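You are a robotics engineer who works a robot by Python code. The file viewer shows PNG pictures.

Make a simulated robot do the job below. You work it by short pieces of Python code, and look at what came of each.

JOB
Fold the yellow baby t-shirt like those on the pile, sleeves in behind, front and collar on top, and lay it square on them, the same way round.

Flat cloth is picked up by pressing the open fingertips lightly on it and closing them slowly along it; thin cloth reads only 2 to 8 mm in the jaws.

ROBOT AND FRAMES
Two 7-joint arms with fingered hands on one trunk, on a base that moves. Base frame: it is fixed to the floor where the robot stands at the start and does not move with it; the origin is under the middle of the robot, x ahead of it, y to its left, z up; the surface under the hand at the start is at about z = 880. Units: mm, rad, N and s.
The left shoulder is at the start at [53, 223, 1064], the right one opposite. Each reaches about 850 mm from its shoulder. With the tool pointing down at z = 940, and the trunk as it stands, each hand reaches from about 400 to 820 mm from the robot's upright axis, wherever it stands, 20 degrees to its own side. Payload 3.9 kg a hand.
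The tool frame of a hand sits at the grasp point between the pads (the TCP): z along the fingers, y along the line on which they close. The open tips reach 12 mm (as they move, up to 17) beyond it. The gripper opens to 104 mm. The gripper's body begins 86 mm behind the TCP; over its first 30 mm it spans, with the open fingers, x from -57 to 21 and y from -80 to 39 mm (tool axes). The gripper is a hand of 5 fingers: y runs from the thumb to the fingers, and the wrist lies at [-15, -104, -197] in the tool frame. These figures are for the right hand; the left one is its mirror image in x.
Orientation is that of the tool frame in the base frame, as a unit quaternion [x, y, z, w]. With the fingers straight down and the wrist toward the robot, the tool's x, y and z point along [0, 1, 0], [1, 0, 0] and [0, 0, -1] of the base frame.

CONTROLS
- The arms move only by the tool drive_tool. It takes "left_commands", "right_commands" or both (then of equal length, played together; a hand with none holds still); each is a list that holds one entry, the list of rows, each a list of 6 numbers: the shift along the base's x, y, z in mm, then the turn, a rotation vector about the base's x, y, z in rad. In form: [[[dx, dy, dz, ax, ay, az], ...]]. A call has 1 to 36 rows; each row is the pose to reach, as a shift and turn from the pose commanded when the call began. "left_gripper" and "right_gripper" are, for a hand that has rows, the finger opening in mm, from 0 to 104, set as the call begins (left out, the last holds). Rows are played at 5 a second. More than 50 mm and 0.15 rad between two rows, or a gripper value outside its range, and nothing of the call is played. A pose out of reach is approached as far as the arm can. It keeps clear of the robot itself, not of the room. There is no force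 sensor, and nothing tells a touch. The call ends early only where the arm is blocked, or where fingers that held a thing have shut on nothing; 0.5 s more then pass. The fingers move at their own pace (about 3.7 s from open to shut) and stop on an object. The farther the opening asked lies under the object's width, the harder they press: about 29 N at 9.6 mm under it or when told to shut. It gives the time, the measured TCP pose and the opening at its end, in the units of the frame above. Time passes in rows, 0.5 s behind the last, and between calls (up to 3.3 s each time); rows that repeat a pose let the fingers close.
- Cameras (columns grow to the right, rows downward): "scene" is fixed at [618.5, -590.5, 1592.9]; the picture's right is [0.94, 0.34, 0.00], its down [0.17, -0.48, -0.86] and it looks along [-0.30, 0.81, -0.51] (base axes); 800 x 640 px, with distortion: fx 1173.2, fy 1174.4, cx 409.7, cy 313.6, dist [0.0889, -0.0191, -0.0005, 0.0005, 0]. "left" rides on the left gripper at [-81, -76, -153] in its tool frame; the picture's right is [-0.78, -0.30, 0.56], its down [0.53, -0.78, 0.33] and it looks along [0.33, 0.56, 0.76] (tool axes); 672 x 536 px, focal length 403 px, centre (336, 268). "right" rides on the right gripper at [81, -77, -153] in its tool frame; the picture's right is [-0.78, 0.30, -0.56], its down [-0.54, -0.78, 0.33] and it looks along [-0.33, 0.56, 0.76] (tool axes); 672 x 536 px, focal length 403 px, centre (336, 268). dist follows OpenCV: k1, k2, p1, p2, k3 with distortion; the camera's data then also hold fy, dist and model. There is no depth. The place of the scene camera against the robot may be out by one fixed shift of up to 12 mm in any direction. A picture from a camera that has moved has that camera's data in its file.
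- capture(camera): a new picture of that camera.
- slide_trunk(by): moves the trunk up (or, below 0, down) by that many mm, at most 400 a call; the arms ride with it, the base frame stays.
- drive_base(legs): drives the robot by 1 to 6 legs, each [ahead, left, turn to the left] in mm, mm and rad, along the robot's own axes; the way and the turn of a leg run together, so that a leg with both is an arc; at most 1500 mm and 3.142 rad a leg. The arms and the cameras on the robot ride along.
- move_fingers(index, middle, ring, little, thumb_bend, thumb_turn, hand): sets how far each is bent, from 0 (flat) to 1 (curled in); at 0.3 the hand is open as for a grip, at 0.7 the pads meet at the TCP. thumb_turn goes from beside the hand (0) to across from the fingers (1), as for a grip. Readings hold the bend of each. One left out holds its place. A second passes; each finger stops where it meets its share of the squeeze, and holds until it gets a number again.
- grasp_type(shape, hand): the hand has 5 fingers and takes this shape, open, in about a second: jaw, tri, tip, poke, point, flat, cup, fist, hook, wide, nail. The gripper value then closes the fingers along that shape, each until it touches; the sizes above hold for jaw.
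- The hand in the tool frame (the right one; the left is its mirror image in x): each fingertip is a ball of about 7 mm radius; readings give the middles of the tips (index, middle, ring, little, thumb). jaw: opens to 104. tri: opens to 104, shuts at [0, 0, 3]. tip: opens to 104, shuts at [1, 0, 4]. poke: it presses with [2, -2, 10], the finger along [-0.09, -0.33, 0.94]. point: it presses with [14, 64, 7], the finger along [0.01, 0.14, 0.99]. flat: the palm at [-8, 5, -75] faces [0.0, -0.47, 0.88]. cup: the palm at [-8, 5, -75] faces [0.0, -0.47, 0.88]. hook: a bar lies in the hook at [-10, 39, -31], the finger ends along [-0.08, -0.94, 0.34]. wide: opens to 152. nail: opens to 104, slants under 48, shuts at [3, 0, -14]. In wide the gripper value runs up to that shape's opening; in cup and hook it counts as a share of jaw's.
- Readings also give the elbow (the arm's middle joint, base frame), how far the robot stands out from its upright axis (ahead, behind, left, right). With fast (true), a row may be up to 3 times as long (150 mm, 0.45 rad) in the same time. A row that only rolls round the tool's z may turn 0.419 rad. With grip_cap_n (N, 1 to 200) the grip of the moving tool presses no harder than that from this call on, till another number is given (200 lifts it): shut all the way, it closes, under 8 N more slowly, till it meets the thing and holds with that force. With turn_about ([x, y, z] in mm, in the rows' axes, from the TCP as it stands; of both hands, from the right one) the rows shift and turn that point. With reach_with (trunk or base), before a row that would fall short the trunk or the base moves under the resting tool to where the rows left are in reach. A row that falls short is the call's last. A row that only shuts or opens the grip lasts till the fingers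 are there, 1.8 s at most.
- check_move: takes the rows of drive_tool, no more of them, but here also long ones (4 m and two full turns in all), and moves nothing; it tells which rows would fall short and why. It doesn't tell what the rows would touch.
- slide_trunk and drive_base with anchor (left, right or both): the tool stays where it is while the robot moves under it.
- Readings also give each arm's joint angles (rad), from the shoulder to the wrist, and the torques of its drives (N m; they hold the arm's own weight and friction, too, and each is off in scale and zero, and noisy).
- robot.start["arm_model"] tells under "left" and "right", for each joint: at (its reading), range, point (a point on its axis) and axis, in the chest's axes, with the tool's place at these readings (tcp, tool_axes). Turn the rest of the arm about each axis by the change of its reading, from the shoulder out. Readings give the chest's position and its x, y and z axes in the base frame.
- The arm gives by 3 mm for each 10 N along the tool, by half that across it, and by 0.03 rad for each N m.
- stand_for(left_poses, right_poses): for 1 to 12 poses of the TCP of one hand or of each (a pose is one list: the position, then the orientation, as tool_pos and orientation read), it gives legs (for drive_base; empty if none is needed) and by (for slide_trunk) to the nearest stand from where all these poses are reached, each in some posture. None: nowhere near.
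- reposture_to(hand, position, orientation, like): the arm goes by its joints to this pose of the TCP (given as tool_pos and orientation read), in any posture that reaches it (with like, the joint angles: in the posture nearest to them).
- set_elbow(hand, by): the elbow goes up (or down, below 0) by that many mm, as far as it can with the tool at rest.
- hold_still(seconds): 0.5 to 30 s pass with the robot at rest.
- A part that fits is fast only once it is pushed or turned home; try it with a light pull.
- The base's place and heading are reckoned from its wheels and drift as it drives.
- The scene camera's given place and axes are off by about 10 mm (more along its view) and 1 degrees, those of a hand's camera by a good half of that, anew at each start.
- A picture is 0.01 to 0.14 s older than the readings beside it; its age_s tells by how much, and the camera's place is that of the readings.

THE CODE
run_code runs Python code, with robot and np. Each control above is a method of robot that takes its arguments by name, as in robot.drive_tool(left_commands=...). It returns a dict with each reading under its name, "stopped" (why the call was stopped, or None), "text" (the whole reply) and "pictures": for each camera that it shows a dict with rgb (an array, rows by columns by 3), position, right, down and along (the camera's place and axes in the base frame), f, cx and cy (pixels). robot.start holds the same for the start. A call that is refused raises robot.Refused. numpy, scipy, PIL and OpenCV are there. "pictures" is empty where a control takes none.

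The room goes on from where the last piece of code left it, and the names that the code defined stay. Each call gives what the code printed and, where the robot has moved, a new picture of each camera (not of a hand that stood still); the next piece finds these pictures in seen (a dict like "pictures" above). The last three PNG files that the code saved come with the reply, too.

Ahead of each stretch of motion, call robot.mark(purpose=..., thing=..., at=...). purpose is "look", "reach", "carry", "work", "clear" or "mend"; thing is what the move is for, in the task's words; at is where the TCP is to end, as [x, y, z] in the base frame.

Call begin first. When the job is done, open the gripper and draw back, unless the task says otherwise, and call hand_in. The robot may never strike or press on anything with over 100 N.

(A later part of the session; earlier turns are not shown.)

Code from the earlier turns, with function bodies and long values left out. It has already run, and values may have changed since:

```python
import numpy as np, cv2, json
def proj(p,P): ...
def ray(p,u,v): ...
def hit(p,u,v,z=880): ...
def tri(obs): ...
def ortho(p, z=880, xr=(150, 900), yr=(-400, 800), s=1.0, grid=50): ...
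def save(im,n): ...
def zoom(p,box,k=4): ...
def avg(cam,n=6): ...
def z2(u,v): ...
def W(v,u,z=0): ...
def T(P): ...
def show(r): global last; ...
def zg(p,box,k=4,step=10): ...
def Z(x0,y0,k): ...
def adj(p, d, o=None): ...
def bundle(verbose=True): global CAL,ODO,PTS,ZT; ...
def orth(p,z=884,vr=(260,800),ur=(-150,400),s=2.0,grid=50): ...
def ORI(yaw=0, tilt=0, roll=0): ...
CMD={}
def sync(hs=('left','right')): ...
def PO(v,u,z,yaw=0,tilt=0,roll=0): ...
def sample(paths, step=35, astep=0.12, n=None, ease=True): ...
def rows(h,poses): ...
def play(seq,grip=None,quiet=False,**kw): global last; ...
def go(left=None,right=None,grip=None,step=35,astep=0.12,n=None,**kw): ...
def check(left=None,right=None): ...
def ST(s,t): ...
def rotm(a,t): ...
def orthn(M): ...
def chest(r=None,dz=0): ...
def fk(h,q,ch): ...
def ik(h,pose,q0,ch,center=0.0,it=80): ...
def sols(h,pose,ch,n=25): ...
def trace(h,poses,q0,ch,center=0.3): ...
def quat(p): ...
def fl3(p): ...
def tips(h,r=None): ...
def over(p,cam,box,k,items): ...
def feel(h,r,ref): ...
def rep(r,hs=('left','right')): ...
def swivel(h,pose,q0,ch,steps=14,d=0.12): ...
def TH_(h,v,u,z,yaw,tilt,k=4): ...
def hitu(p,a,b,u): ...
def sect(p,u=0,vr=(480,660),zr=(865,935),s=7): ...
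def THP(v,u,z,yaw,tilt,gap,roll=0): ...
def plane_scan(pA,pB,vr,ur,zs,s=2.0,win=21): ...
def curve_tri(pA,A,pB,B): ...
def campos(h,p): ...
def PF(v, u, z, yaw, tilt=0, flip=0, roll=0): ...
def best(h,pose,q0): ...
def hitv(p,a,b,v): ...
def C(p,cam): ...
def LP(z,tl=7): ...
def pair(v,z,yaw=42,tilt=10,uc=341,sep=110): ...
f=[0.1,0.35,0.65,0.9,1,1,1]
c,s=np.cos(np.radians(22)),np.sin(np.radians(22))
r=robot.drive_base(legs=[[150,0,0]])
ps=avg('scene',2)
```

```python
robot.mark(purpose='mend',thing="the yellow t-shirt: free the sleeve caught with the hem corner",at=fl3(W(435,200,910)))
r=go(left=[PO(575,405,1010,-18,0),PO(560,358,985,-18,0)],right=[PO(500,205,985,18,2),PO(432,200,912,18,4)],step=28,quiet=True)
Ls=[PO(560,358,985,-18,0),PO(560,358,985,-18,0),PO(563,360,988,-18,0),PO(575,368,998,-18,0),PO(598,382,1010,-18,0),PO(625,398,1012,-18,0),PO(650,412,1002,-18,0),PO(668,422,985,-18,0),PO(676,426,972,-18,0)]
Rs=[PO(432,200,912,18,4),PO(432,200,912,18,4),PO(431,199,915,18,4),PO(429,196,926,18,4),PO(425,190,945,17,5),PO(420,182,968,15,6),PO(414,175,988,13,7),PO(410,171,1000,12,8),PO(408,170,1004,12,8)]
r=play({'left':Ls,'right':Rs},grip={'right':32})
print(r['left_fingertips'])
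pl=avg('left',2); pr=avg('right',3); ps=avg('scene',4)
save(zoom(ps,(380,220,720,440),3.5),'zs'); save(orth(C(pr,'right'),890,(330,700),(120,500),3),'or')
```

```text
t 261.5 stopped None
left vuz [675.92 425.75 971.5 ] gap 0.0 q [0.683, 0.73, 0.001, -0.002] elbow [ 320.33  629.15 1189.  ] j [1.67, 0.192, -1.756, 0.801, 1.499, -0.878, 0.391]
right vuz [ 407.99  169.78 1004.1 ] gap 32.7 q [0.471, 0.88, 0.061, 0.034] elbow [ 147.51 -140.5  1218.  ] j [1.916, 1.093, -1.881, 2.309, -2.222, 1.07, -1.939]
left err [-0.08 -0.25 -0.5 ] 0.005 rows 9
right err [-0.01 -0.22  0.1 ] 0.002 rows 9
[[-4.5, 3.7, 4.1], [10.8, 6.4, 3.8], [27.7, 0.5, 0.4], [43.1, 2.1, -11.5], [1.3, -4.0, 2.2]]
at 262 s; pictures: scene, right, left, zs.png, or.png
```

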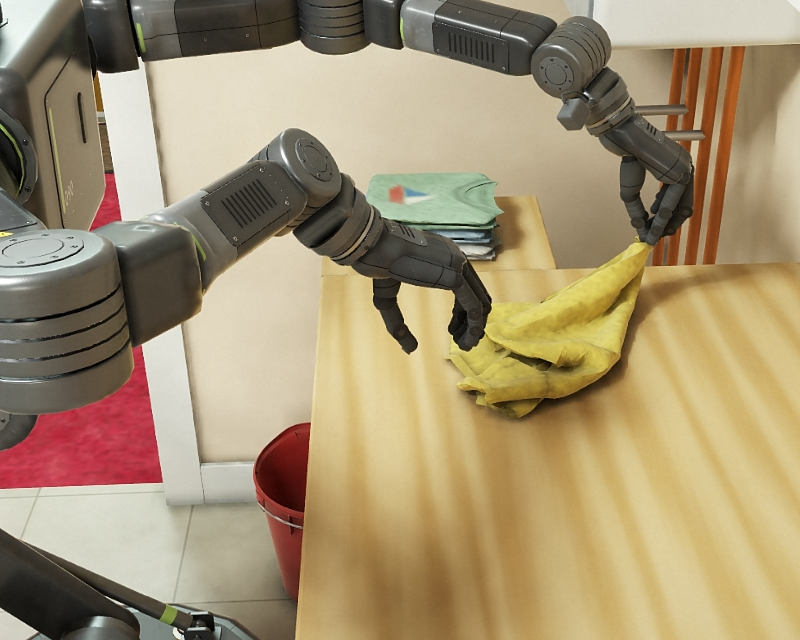

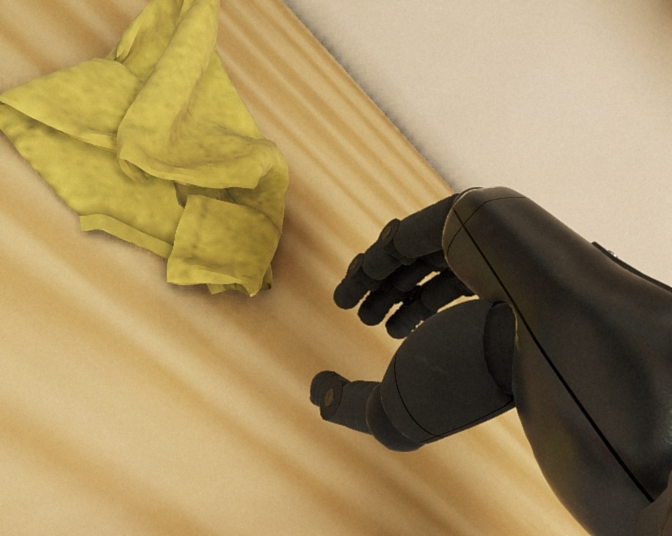

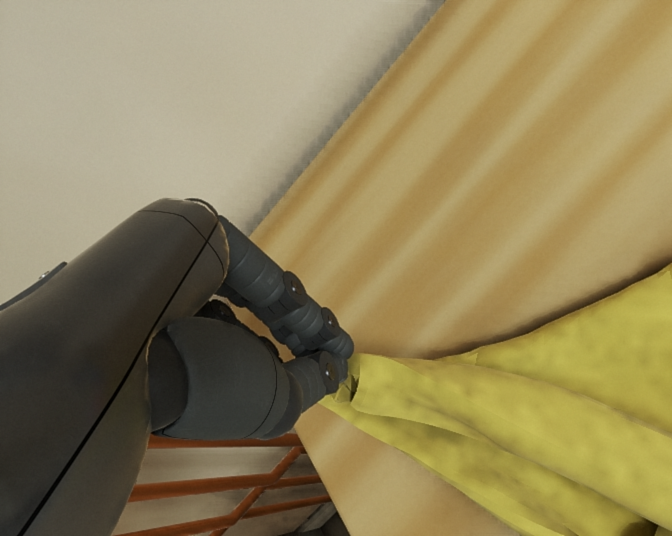

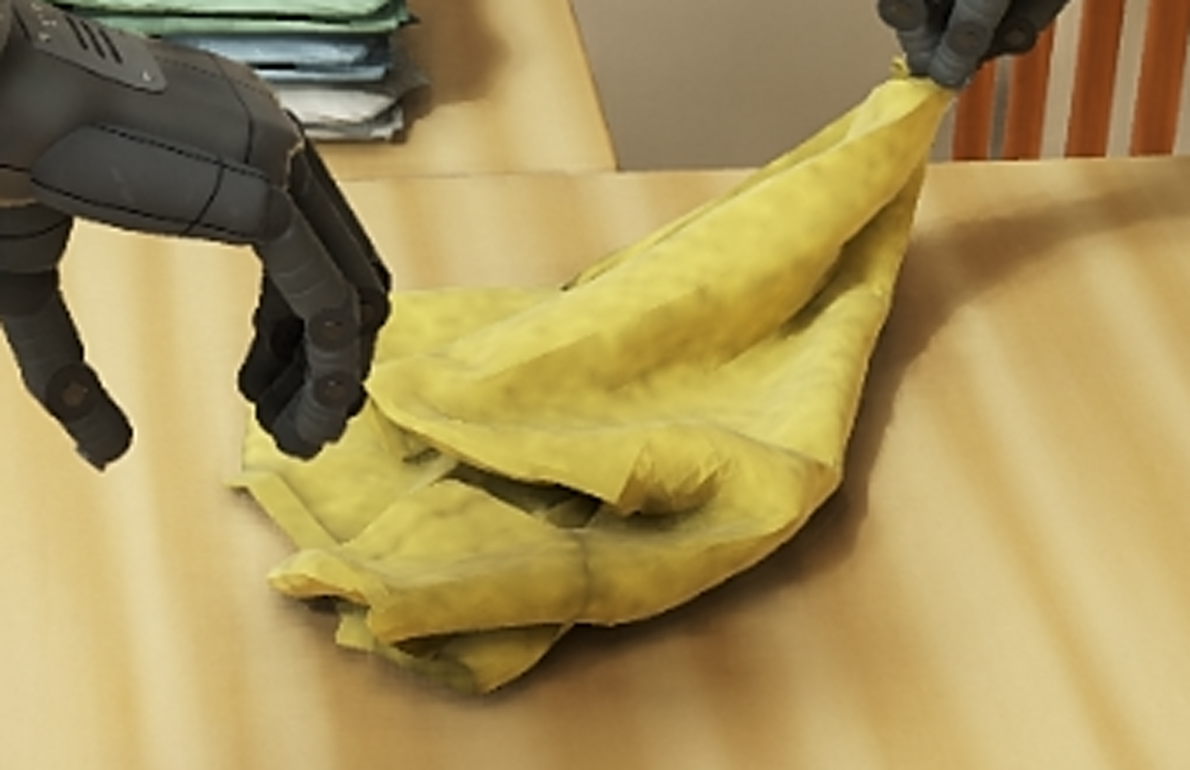

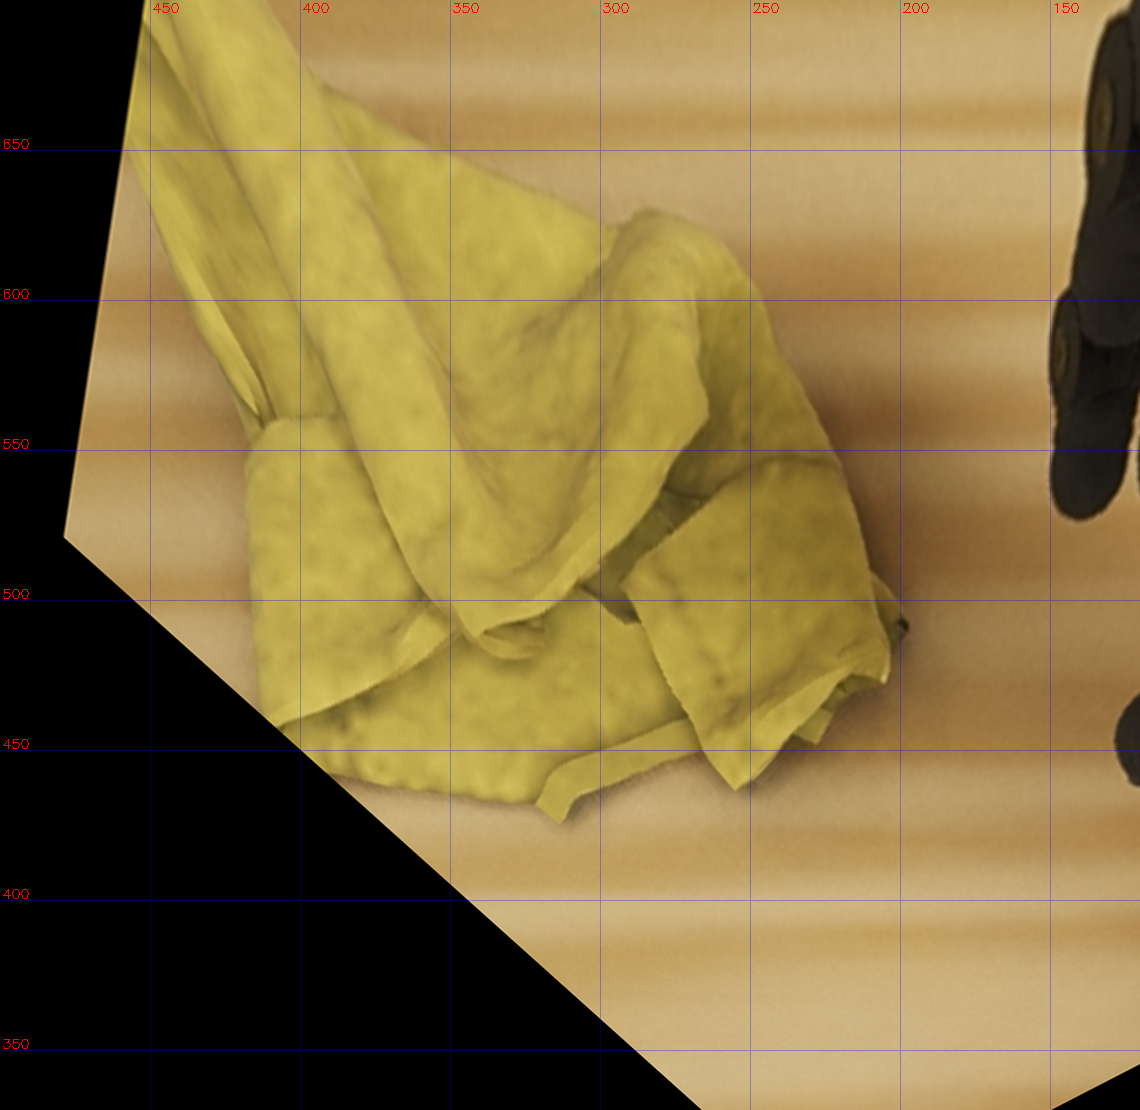

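```python
pr=avg('right',6); ps=avg('scene',8)
Rr=C(pr,'right');S=C(ps,'scene')
save(zoom(pr,(60,60,300,300),5),'zr'); save(zoom(ps,(440,280,640,430),6),'zs')
zs=Z(380,220,3.5)
for nm,o in [('hem corner',[(Rr,118,152),(S,*zs(370,390))]),('side kink',[(Rr,253,188),(S,*zs(618,505))]),('r cuff top',[(Rr,167,281),(S,*zs(272,580))]),('r cuff bottom',[(Rr,187,196),(S,*zs(450,480))]),('collar l',[(Rr,82,230),(S,*zs(232,487))])]:
    X,e=tri(o);print(nm,T(X),e)
```

```text
hem corner [477.43 338.42 905.17] [array([-0.6,  1.5]), array([ 0.6, -0.7])]
side kink [544.46 262.36 906.5 ] [array([ 0.2, -0.4]), array([-0.2,  0.3])]
r cuff top [438.46 255.51 888.41] [array([ 0.3, -0.6]), array([-0.3,  0.3])]
r cuff bottom [496.52 290.37 899.42] [array([ 0.4, -0.8]), array([-0.4,  0.4])]
collar l [430.24 315.76 883.36] [array([ 0.7, -1.1]), array([-0.6,  0.4])]
at 262 s; pictures: zr.png, zs.png
```

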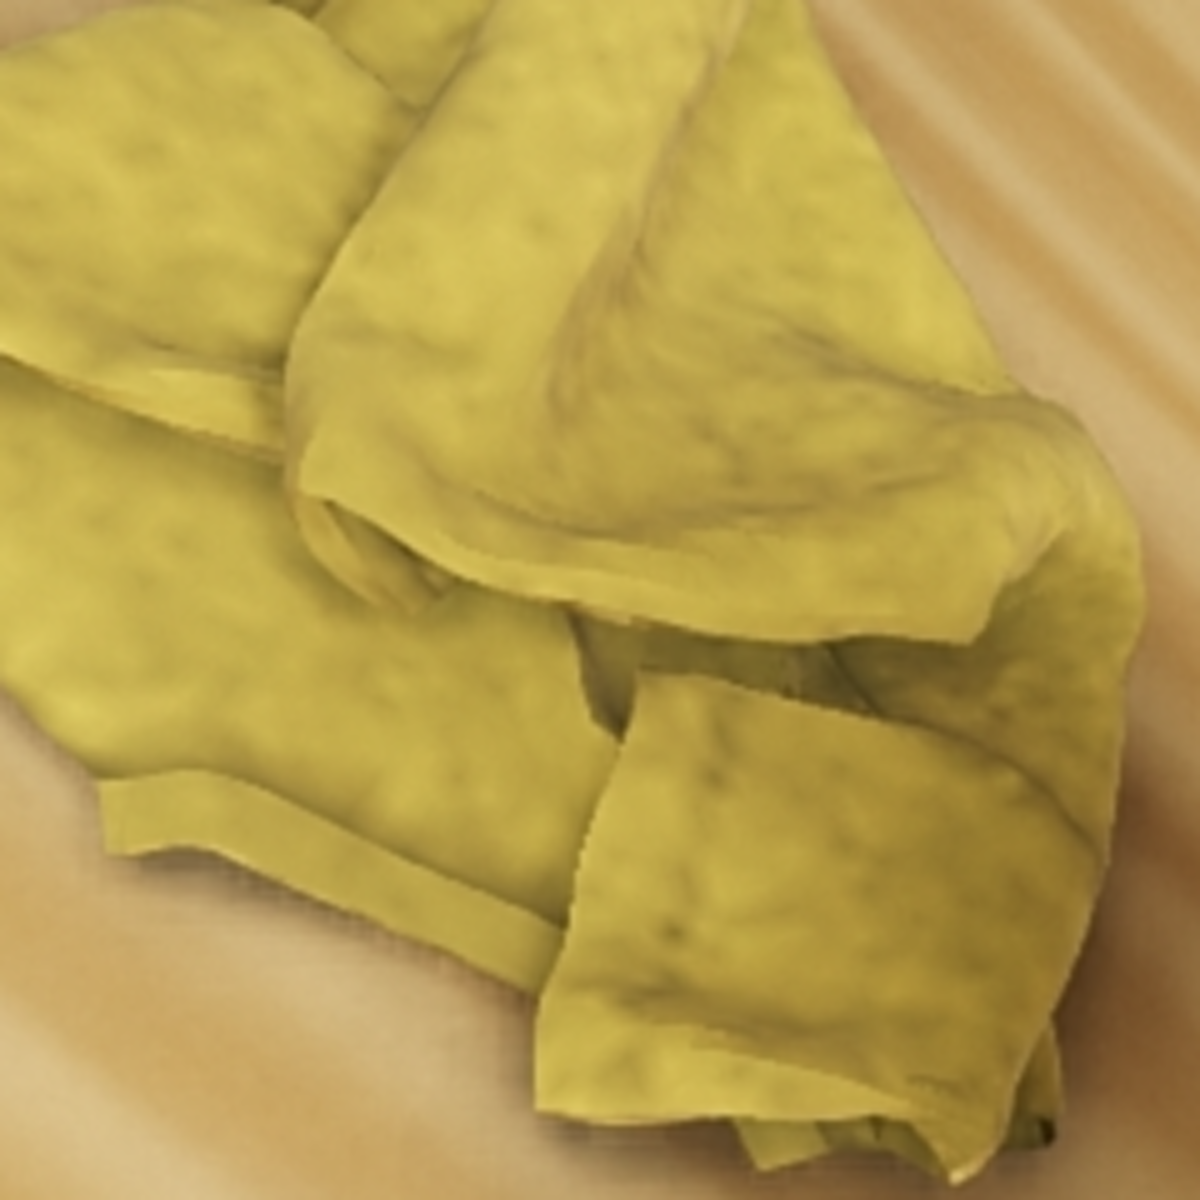

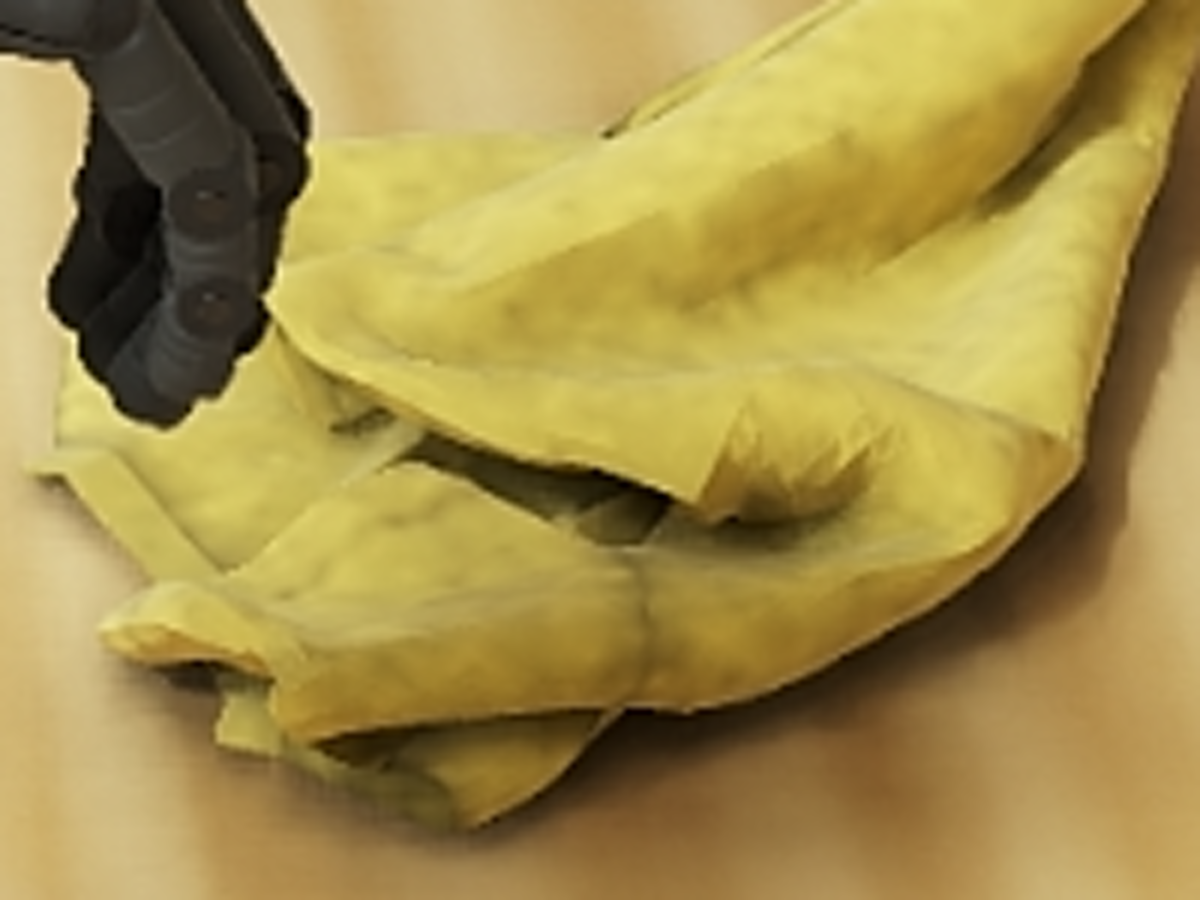

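```python
ps=avg('scene',6); pl=avg('left',4); pr=avg('right',4)
save(zoom(ps,(100,130,640,520),2),'a')
save(np.hstack([pl['rgb'],pr['rgb']]),'b')
save(orth(C(ps,'scene'),886,(260,800),(100,780),1.6),'c')
print(T(CMD['left'][0]),T(CMD['right'][0]))
r=last
print(r['text'][:3000])
```

```text
[676. 426. 972.] [ 408.  170. 1004.]
time_s: 261.5
left_tool_pos: [470.6, 645.5, 971.5]
left_orientation: [0.683, 0.73, 0.001, -0.002]
left_finger_gap: 0.0
left_shape: jaw
left_bend: [0.7, 0.7, 0.72, 0.72, 0.7, 1.0]
left_fingertips: [[-4.5, 3.7, 4.1], [10.8, 6.4, 3.8], [27.7, 0.5, 0.4], [43.1, 2.1, -11.5], [1.3, -4.0, 2.2]]
left_joint angles: [1.67, 0.192, -1.756, 0.801, 1.499, -0.878, 0.391]
left_joint torques: [22.21, 0.54, 4.47, -0.3, -0.32, 0.84, -0.04]
left_elbow: [65.0, 703.0, 1189.0]
right_tool_pos: [316.3, 308.6, 1004.1]
right_orientation: [0.471, 0.88, 0.061, 0.034]
right_finger_gap: 32.7
right_shape: jaw
right_bend: [0.58, 0.58, 0.58, 0.57, 0.58, 1.0]
right_fingertips: [[5.9, 23.0, 4.2], [-10.9, 23.1, 3.9], [-26.5, 22.7, -0.6], [-42.7, 26.0, -12.2], [0.0, -23.7, 3.1]]
right_joint angles: [1.916, 1.093, -1.881, 2.309, -2.222, 1.07, -1.939]
right_joint torques: [10.16, -2.82, 6.46, -0.98, -0.64, -0.28, 0.0]
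right_elbow: [189.0, -76.0, 1218.0]
left joints allow a turn about the tool's z of: [0.524, -0.873]
right joints allow a turn about the tool's z of: [5.411, -0.524]
trunk travel left (down, up): [-290.0, 102.0]
robot x, y, heading: [-159.5, 330.9, 0.365]
stands out: [760.0, 370.0, 340.0, 570.0]
chest position: [-178.1, 323.8, 1177.3]
chest axes: [[0.9331, 0.3573, -0.0411], [-0.3576, 0.9339, 0.0007], [0.0386, 0.014, 0.9992]]
at 262 s; pictures: a.png, b.png, c.png
```

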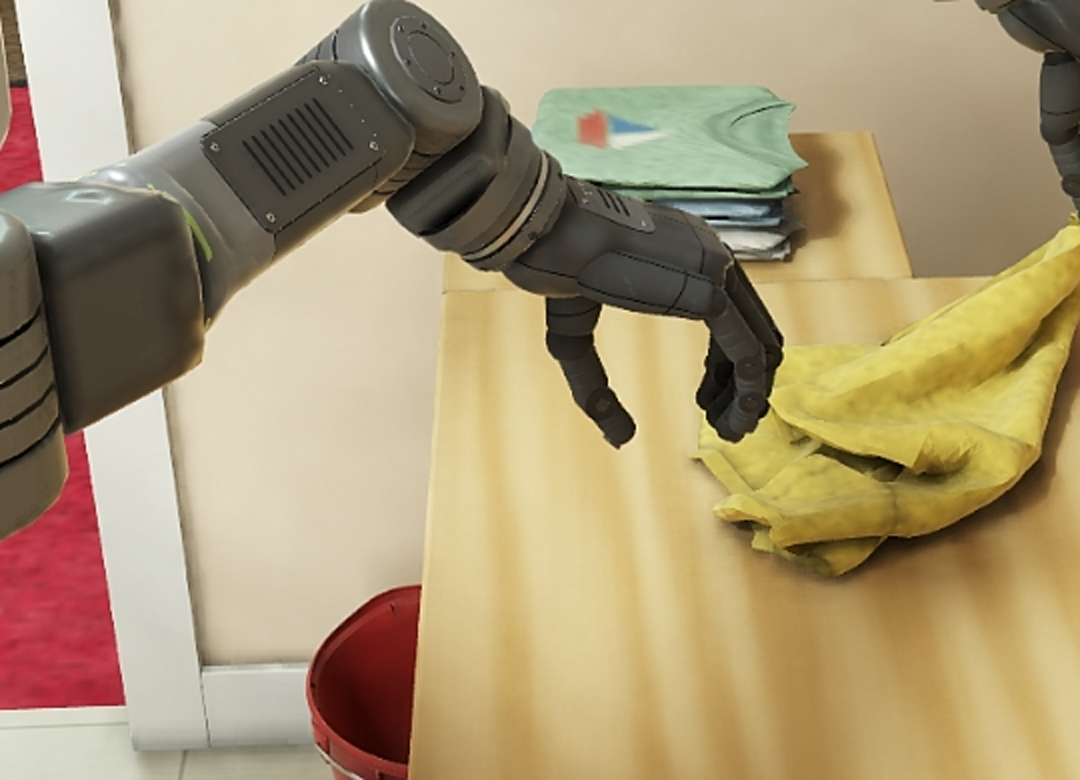

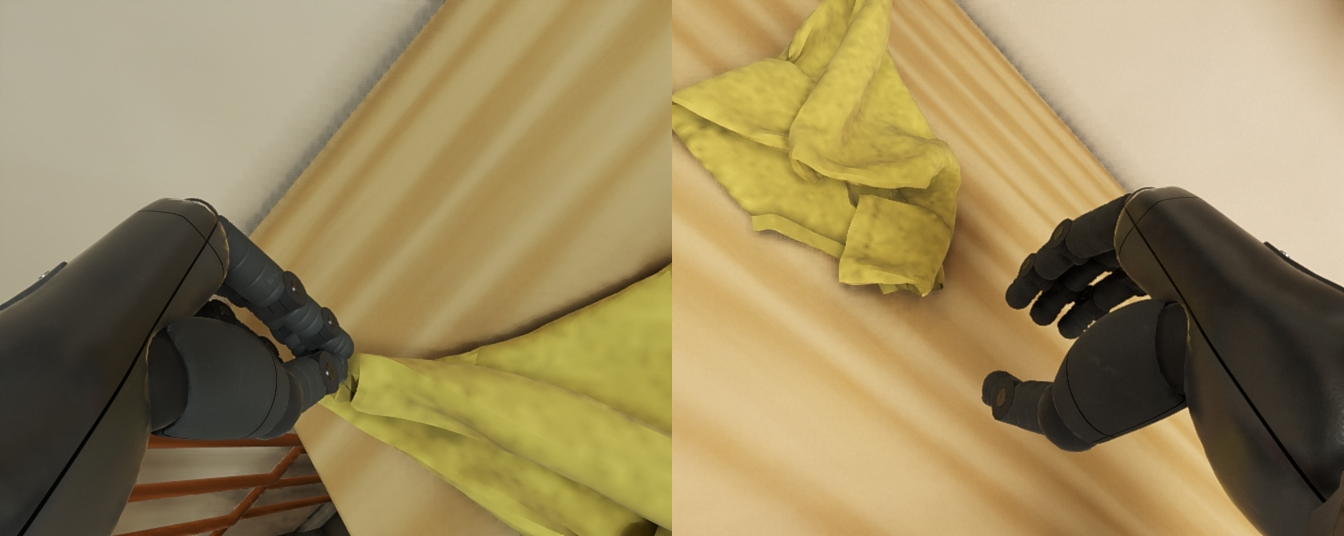

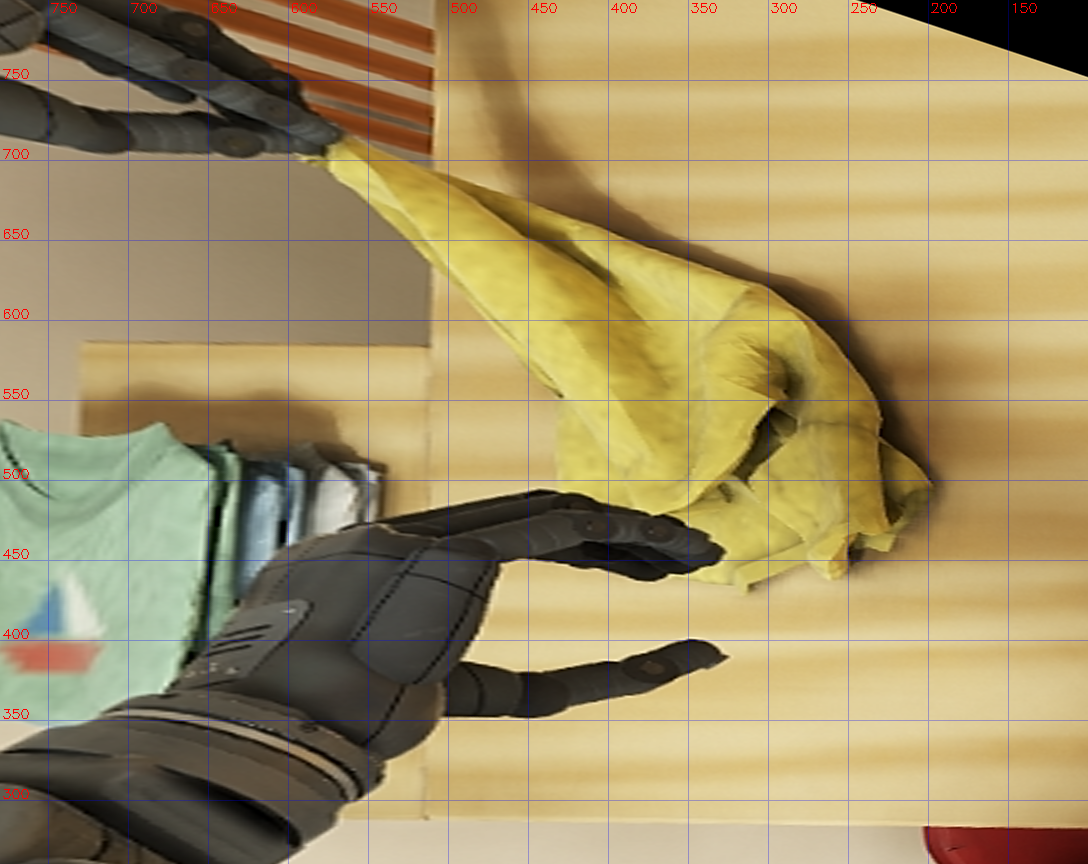

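```python
save(zoom(pr,(0,0,320,320),3),'a')
save(zoom(ps,(420,220,680,440),4),'b')
save(orth(C(pr,'right'),895,(380,720),(150,520),2.6),'c')
```

```text
at 262 s; pictures: a.png, b.png, c.png
```

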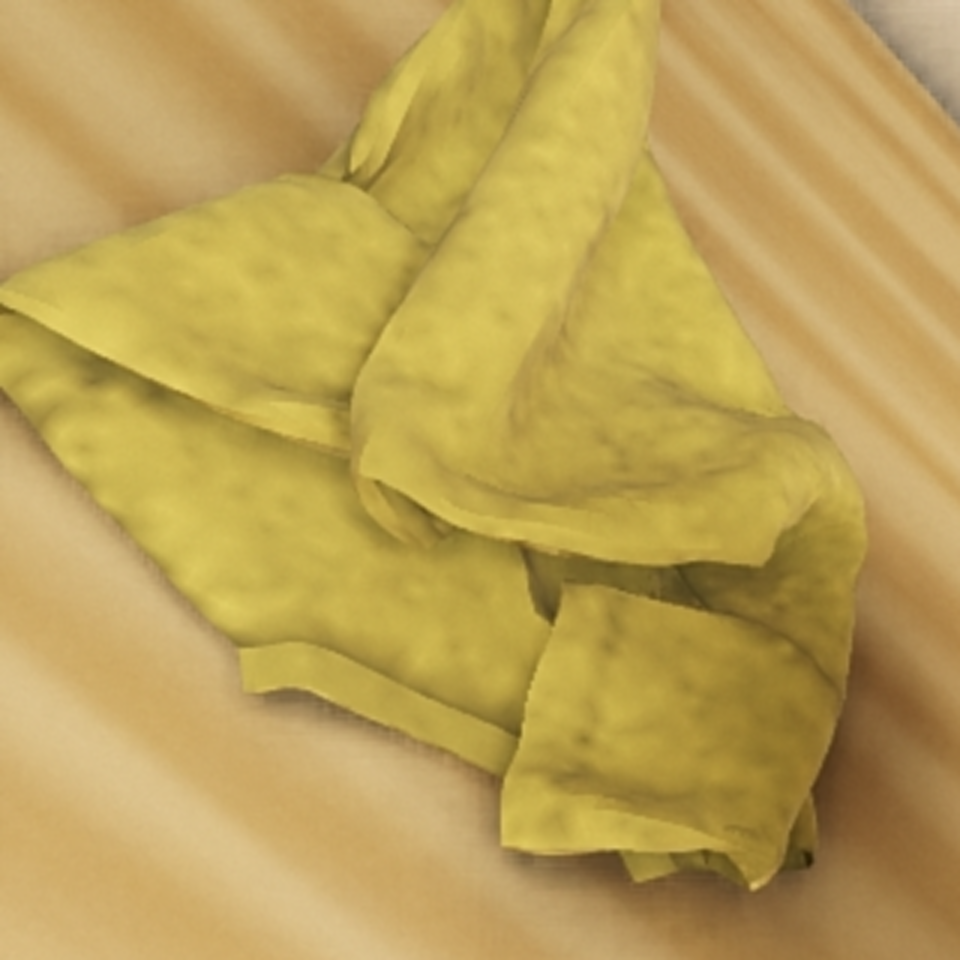

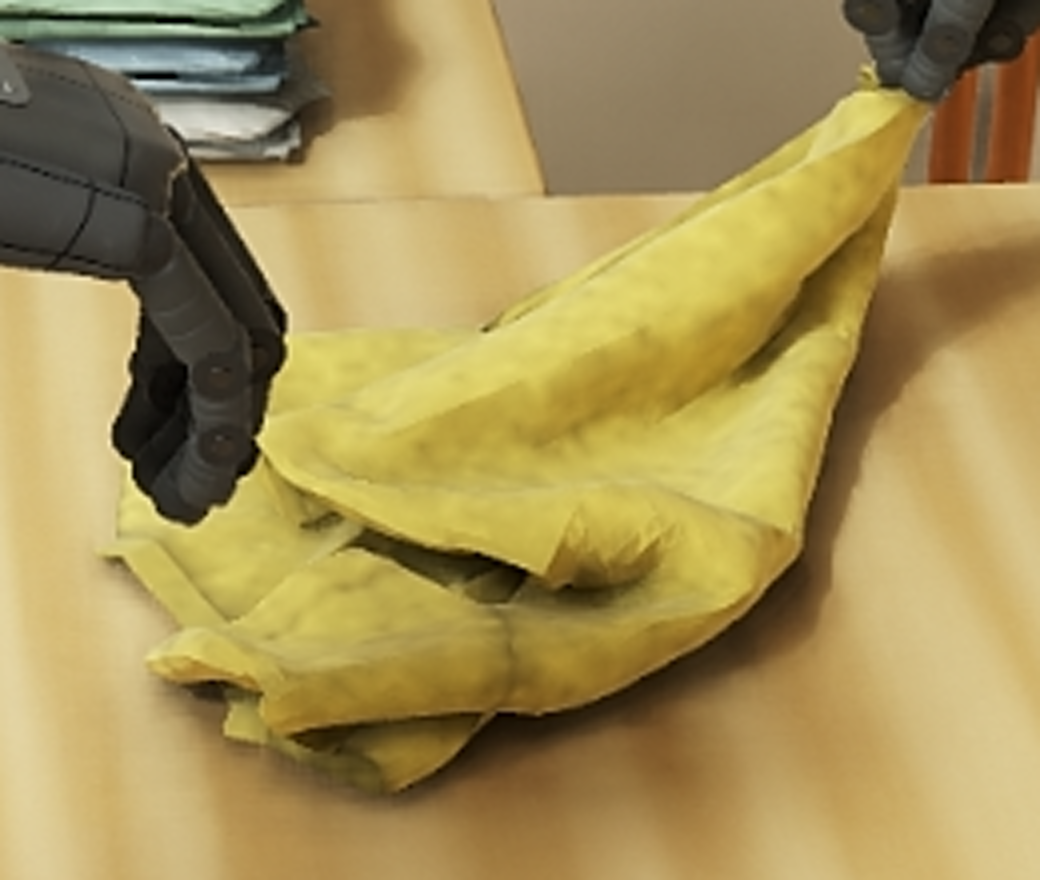

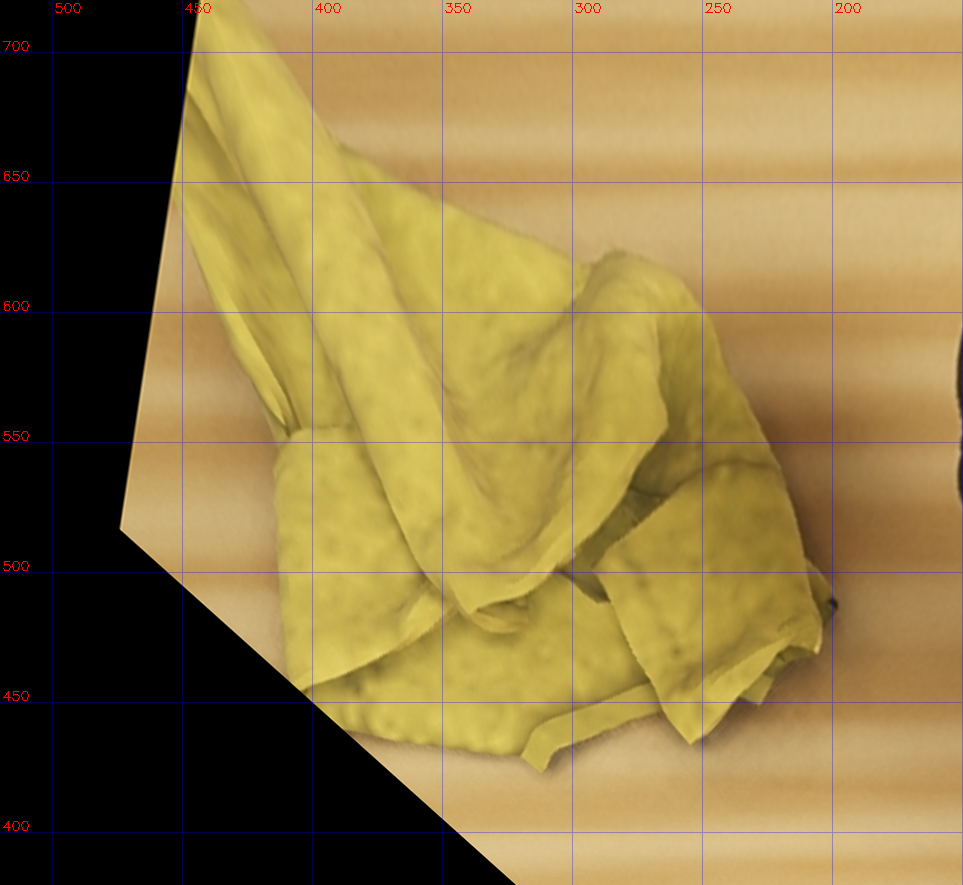

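```python
check(right=[PO(470,300,975,20,12),PO(484,330,945,20,15),PO(484,330,905,20,15)])
L=[PO(620,450,1060,-15,5),PO(450,470,1200,-15,10),PO(255,470,1180,-15,10),PO(255,470,1100,-15,5),PO(330,470,1010,-15,0),PO(420,470,935,-15,0),PO(560,470,905,-15,5),PO(700,470,895,-15,10)]
R=[PO(560,230,1060,15,5),PO(450,212,1200,15,10),PO(255,212,1180,15,10),PO(255,212,1100,15,5),PO(330,212,1010,15,0),PO(420,212,935,15,0),PO(560,212,905,15,5),PO(700,212,895,15,10)]
check(left=L,right=R)
```

```text
every row is in reach
right fingertips at the last pose, as now bent (base frame): [[341.0, 506.0, 907.0], [352.0, 493.0, 907.0], [362.0, 480.0, 911.0], [373.0, 468.0, 924.0], [311.0, 471.0, 896.0]]
left hand would fall short: row 4, 5 (row 4: joint 4 at its end (1 is at the shoulder); short by 79.0 mm and 0.087 rad; another posture of the arm reaches the last pose; with reach_with the robot looks for a place from which the rows are in reach)
right hand would fall short: row 3, 4, 5, 6 (row 3: joint 4 at its end (1 is at the shoulder); short by 9.0 mm and 0.0 rad; another posture of the arm reaches the last pose; with reach_with the robot looks for a place from which the rows are in reach)
left fingertips at the last pose, as now bent (base frame): [[481.0, 691.0, 891.0], [483.0, 707.0, 892.0], [473.0, 723.0, 895.0], [472.0, 738.0, 907.0], [473.0, 696.0, 892.0]]
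right fingertips at the last pose, as now bent (base frame): [[587.0, 475.0, 895.0], [597.0, 461.0, 895.0], [606.0, 448.0, 899.0], [617.0, 435.0, 912.0], [553.0, 442.0, 888.0]]
at 262 s; pictures: scene
```

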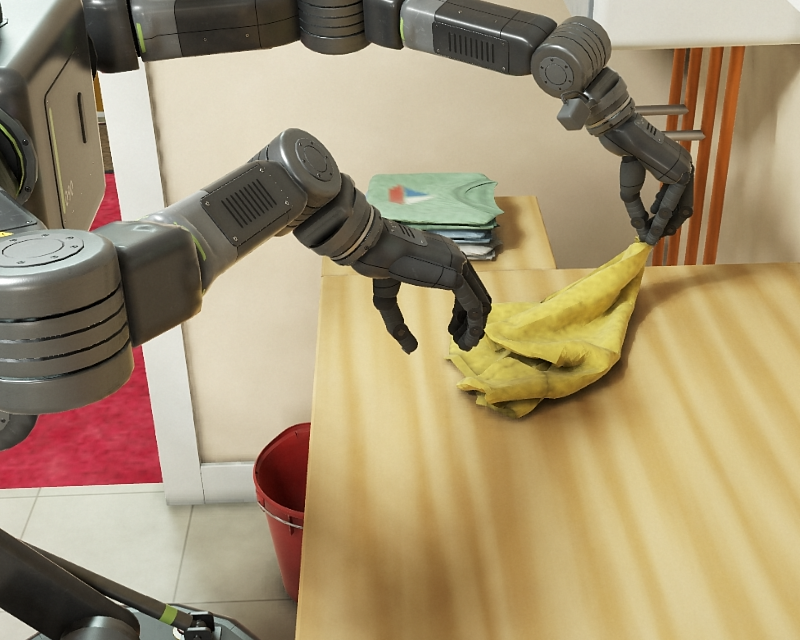

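```python
robot.mark(purpose='mend',thing="yellow t-shirt's right hem corner",at=fl3(W(486,330,903)))
r=go(right=[PO(462,285,985,18,12),PO(482,326,948,20,15)],grip={'right':38})
pr1=avg('right',3); ps1=avg('scene',3)
save(pr1['rgb'],'a'); save(zoom(ps1,(420,220,680,440),4),'b')
```

```text
t 263.5 stopped None
left vuz [675.94 426.07 971.8 ] gap 0.0 q [0.683, 0.73, 0.001, -0.001] elbow [ 320.7   630.08 1190.  ] j [1.672, 0.194, -1.758, 0.808, 1.496, -0.876, 0.398]
right vuz [482.18 326.45 947.5 ] gap 38.1 q [0.408, 0.904, 0.12, 0.053] elbow [ 271.71  -23.1  1189.  ] j [1.686, 0.579, -1.873, 1.991, -2.571, 1.0, -1.674]
right err [ 0.18  0.45 -0.5 ] 0.005 rows 7
at 264 s; pictures: scene, right, a.png, b.png
```

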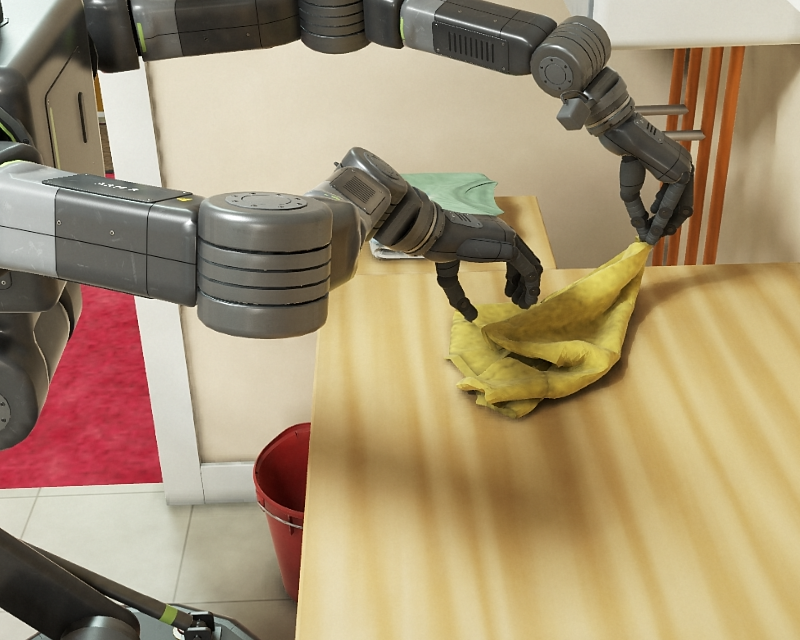

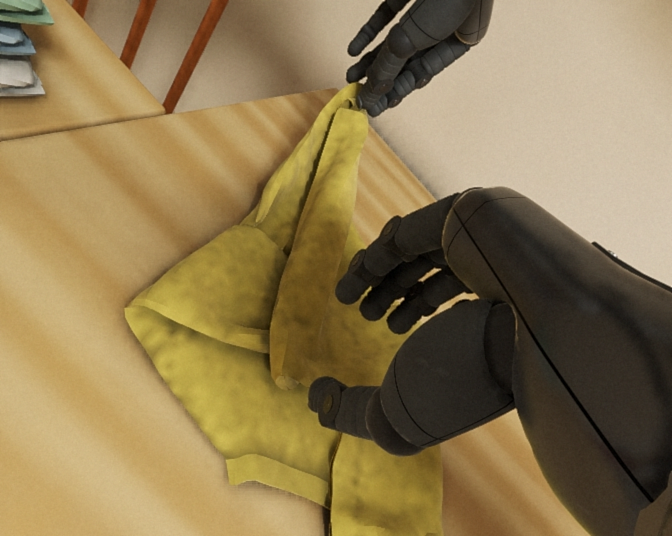

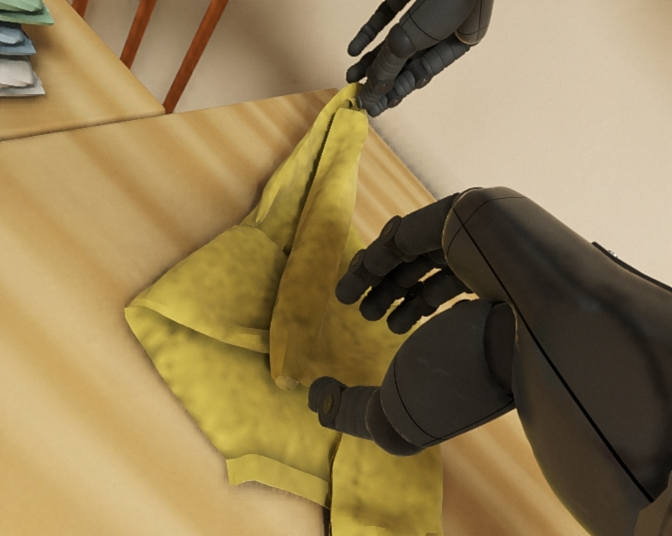

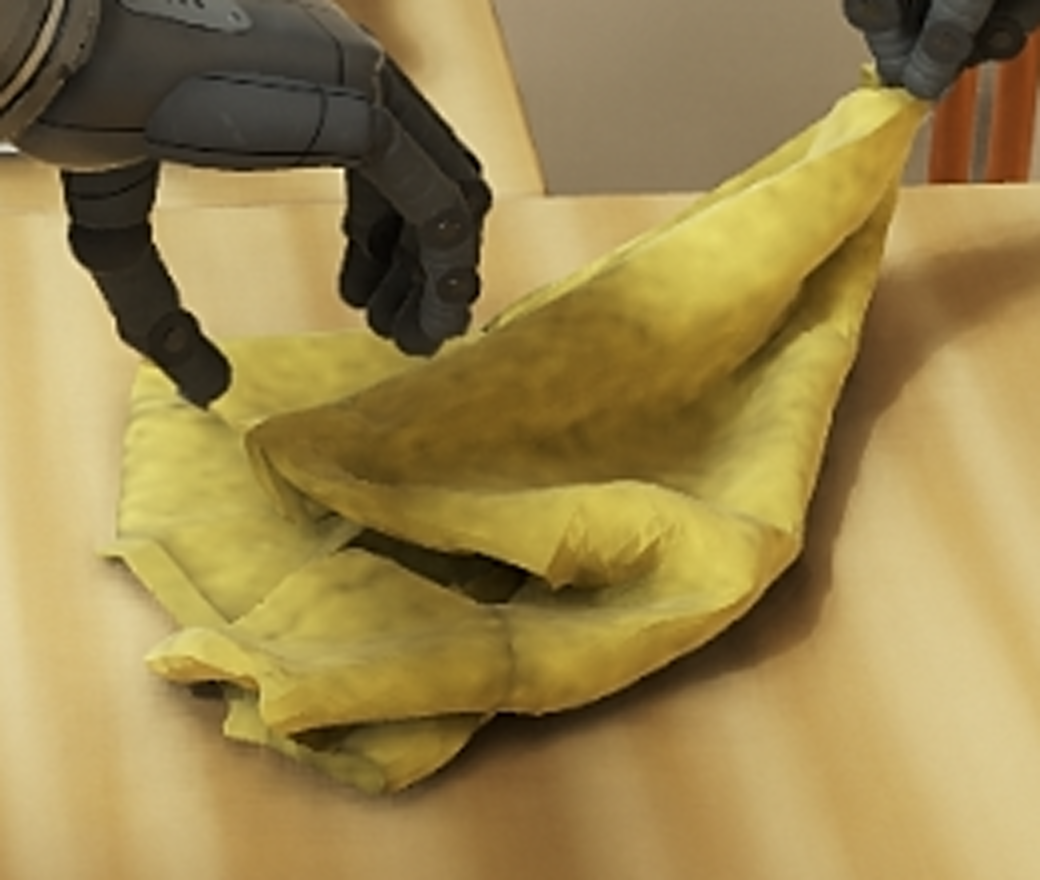

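```python
save(zoom(pr1,(220,260,400,440),6),'a')
save(zoom(pr1,(220,60,400,280),5),'b')
save(zoom(ps1,(460,290,600,390),8),'c')
```

```text
at 264 s; pictures: a.png, b.png, c.png
```

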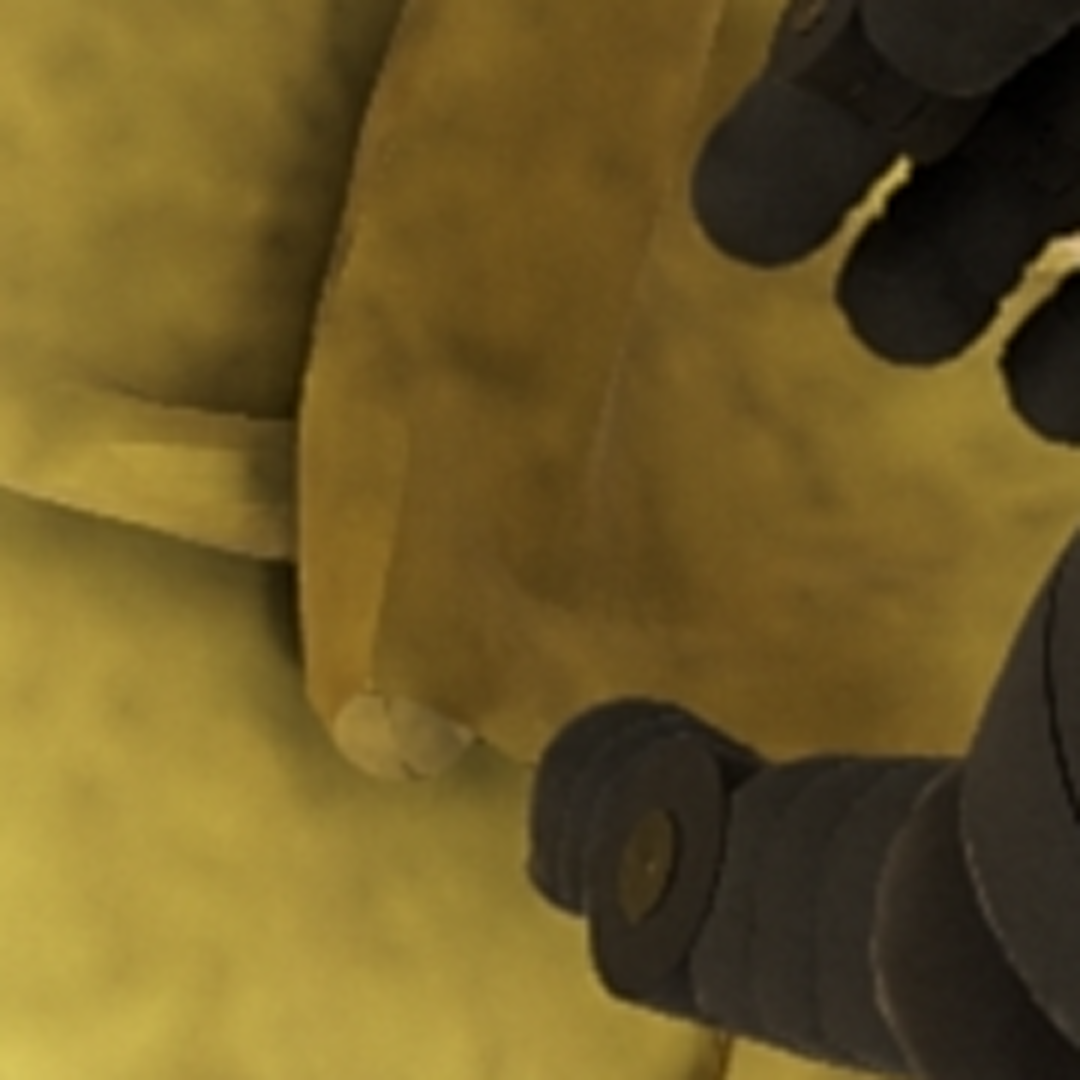

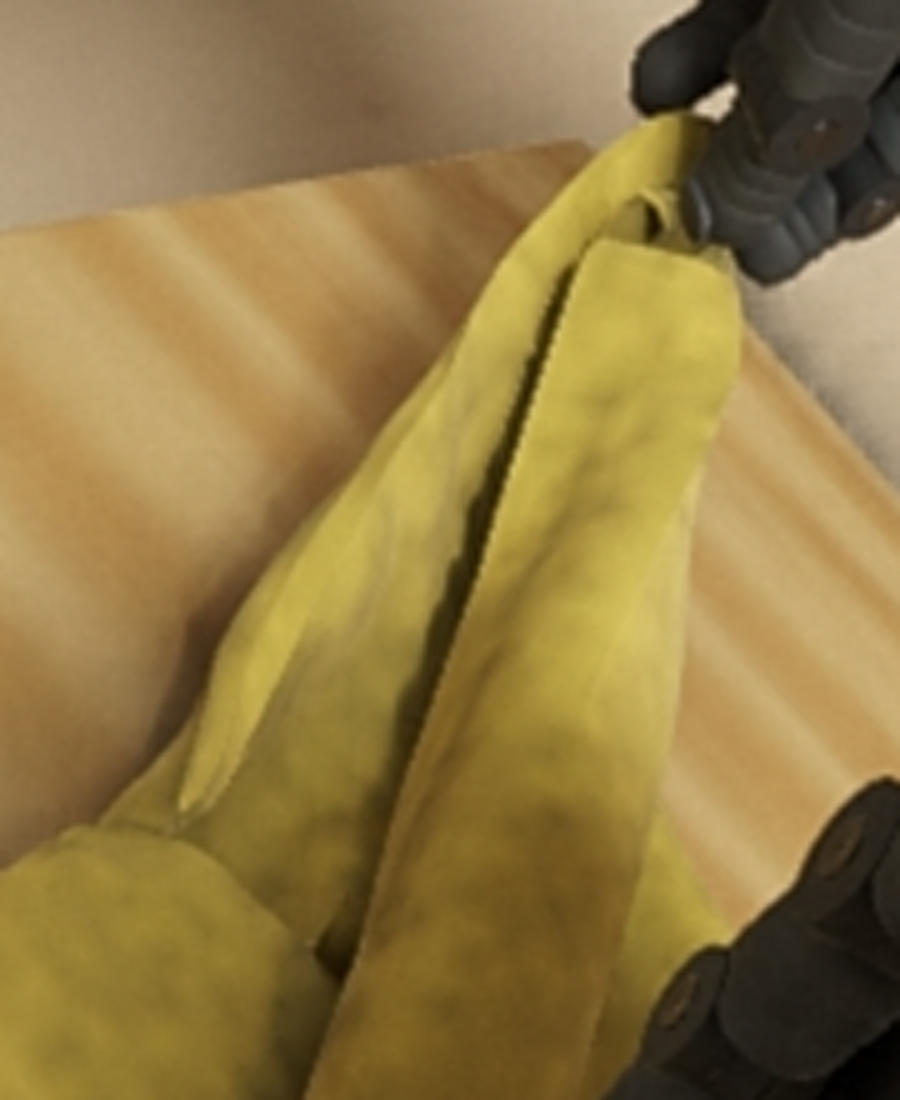

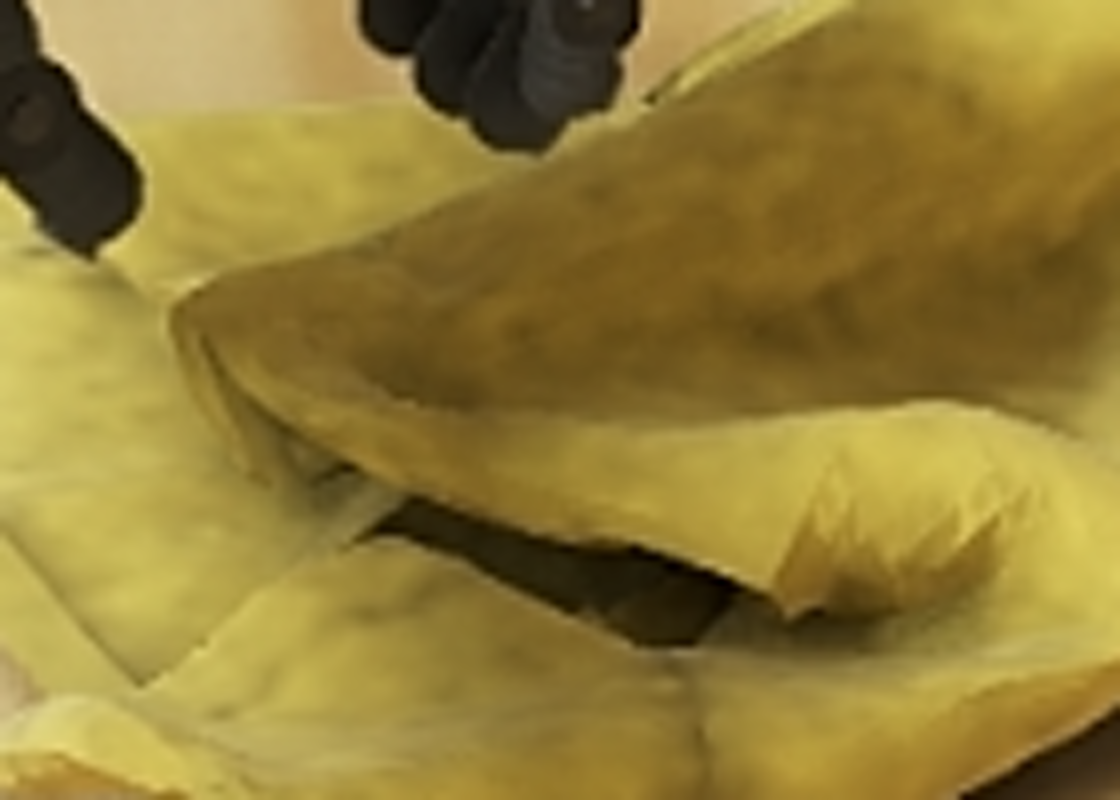

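```python
A=C(pr,'right');B=C(pr1,'right');S=C(ps1,'scene')
def t3(*o):
    X,e=tri(list(o)); print(T(X).round(1),e); return X
t3((A,121.2,158.5),(B,280.5,374.5),(S,484.0,330.0))
t3((A,142,181),(B,287,388),(S,494,350))
t3((A,255,188),(S,558.5,366.5))
# side edge curve
for v_ in (500,520,540):
    pass
pose=PO(484,331,904,20,15)
def tipsat(h,pose,gap):
    s=1 if h=='right' else -1
    t=np.array([[6*s,gap/2+7,4],[-11*s,gap/2+7,4],[-27*s,gap/2+8,0],[-42*s,gap/2+10,-12],[0,-(gap/2+8),3]],float)
    return pose[0]+pose[1].apply(t)
for g in(38,0): print(np.array([T(x) for x in tipsat('right',pose,g)]).round(0))
```

```text
[473.8 332.7 908.6] [array([0.2, 0.1]), array([ 0.8, -1.8]), array([-0.7,  0.5])]
[484.9 320.4 889.7] [array([-1.5, -0.3]), array([ 1.6, -0.3]), array([0.1, 0.4])]
[547.2 261.2 904.5] [array([-0.2,  0.4]), array([ 0.2, -0.3])]
[[507. 346. 907.]
 [512. 330. 907.]
 [518. 315. 911.]
 [522. 300. 923.]
 [460. 322. 894.]]
[[489. 339. 902.]
 [495. 323. 902.]
 [500. 308. 906.]
 [505. 294. 918.]
 [477. 329. 899.]]
at 264 s; pictures: none, as the robot has not moved
```

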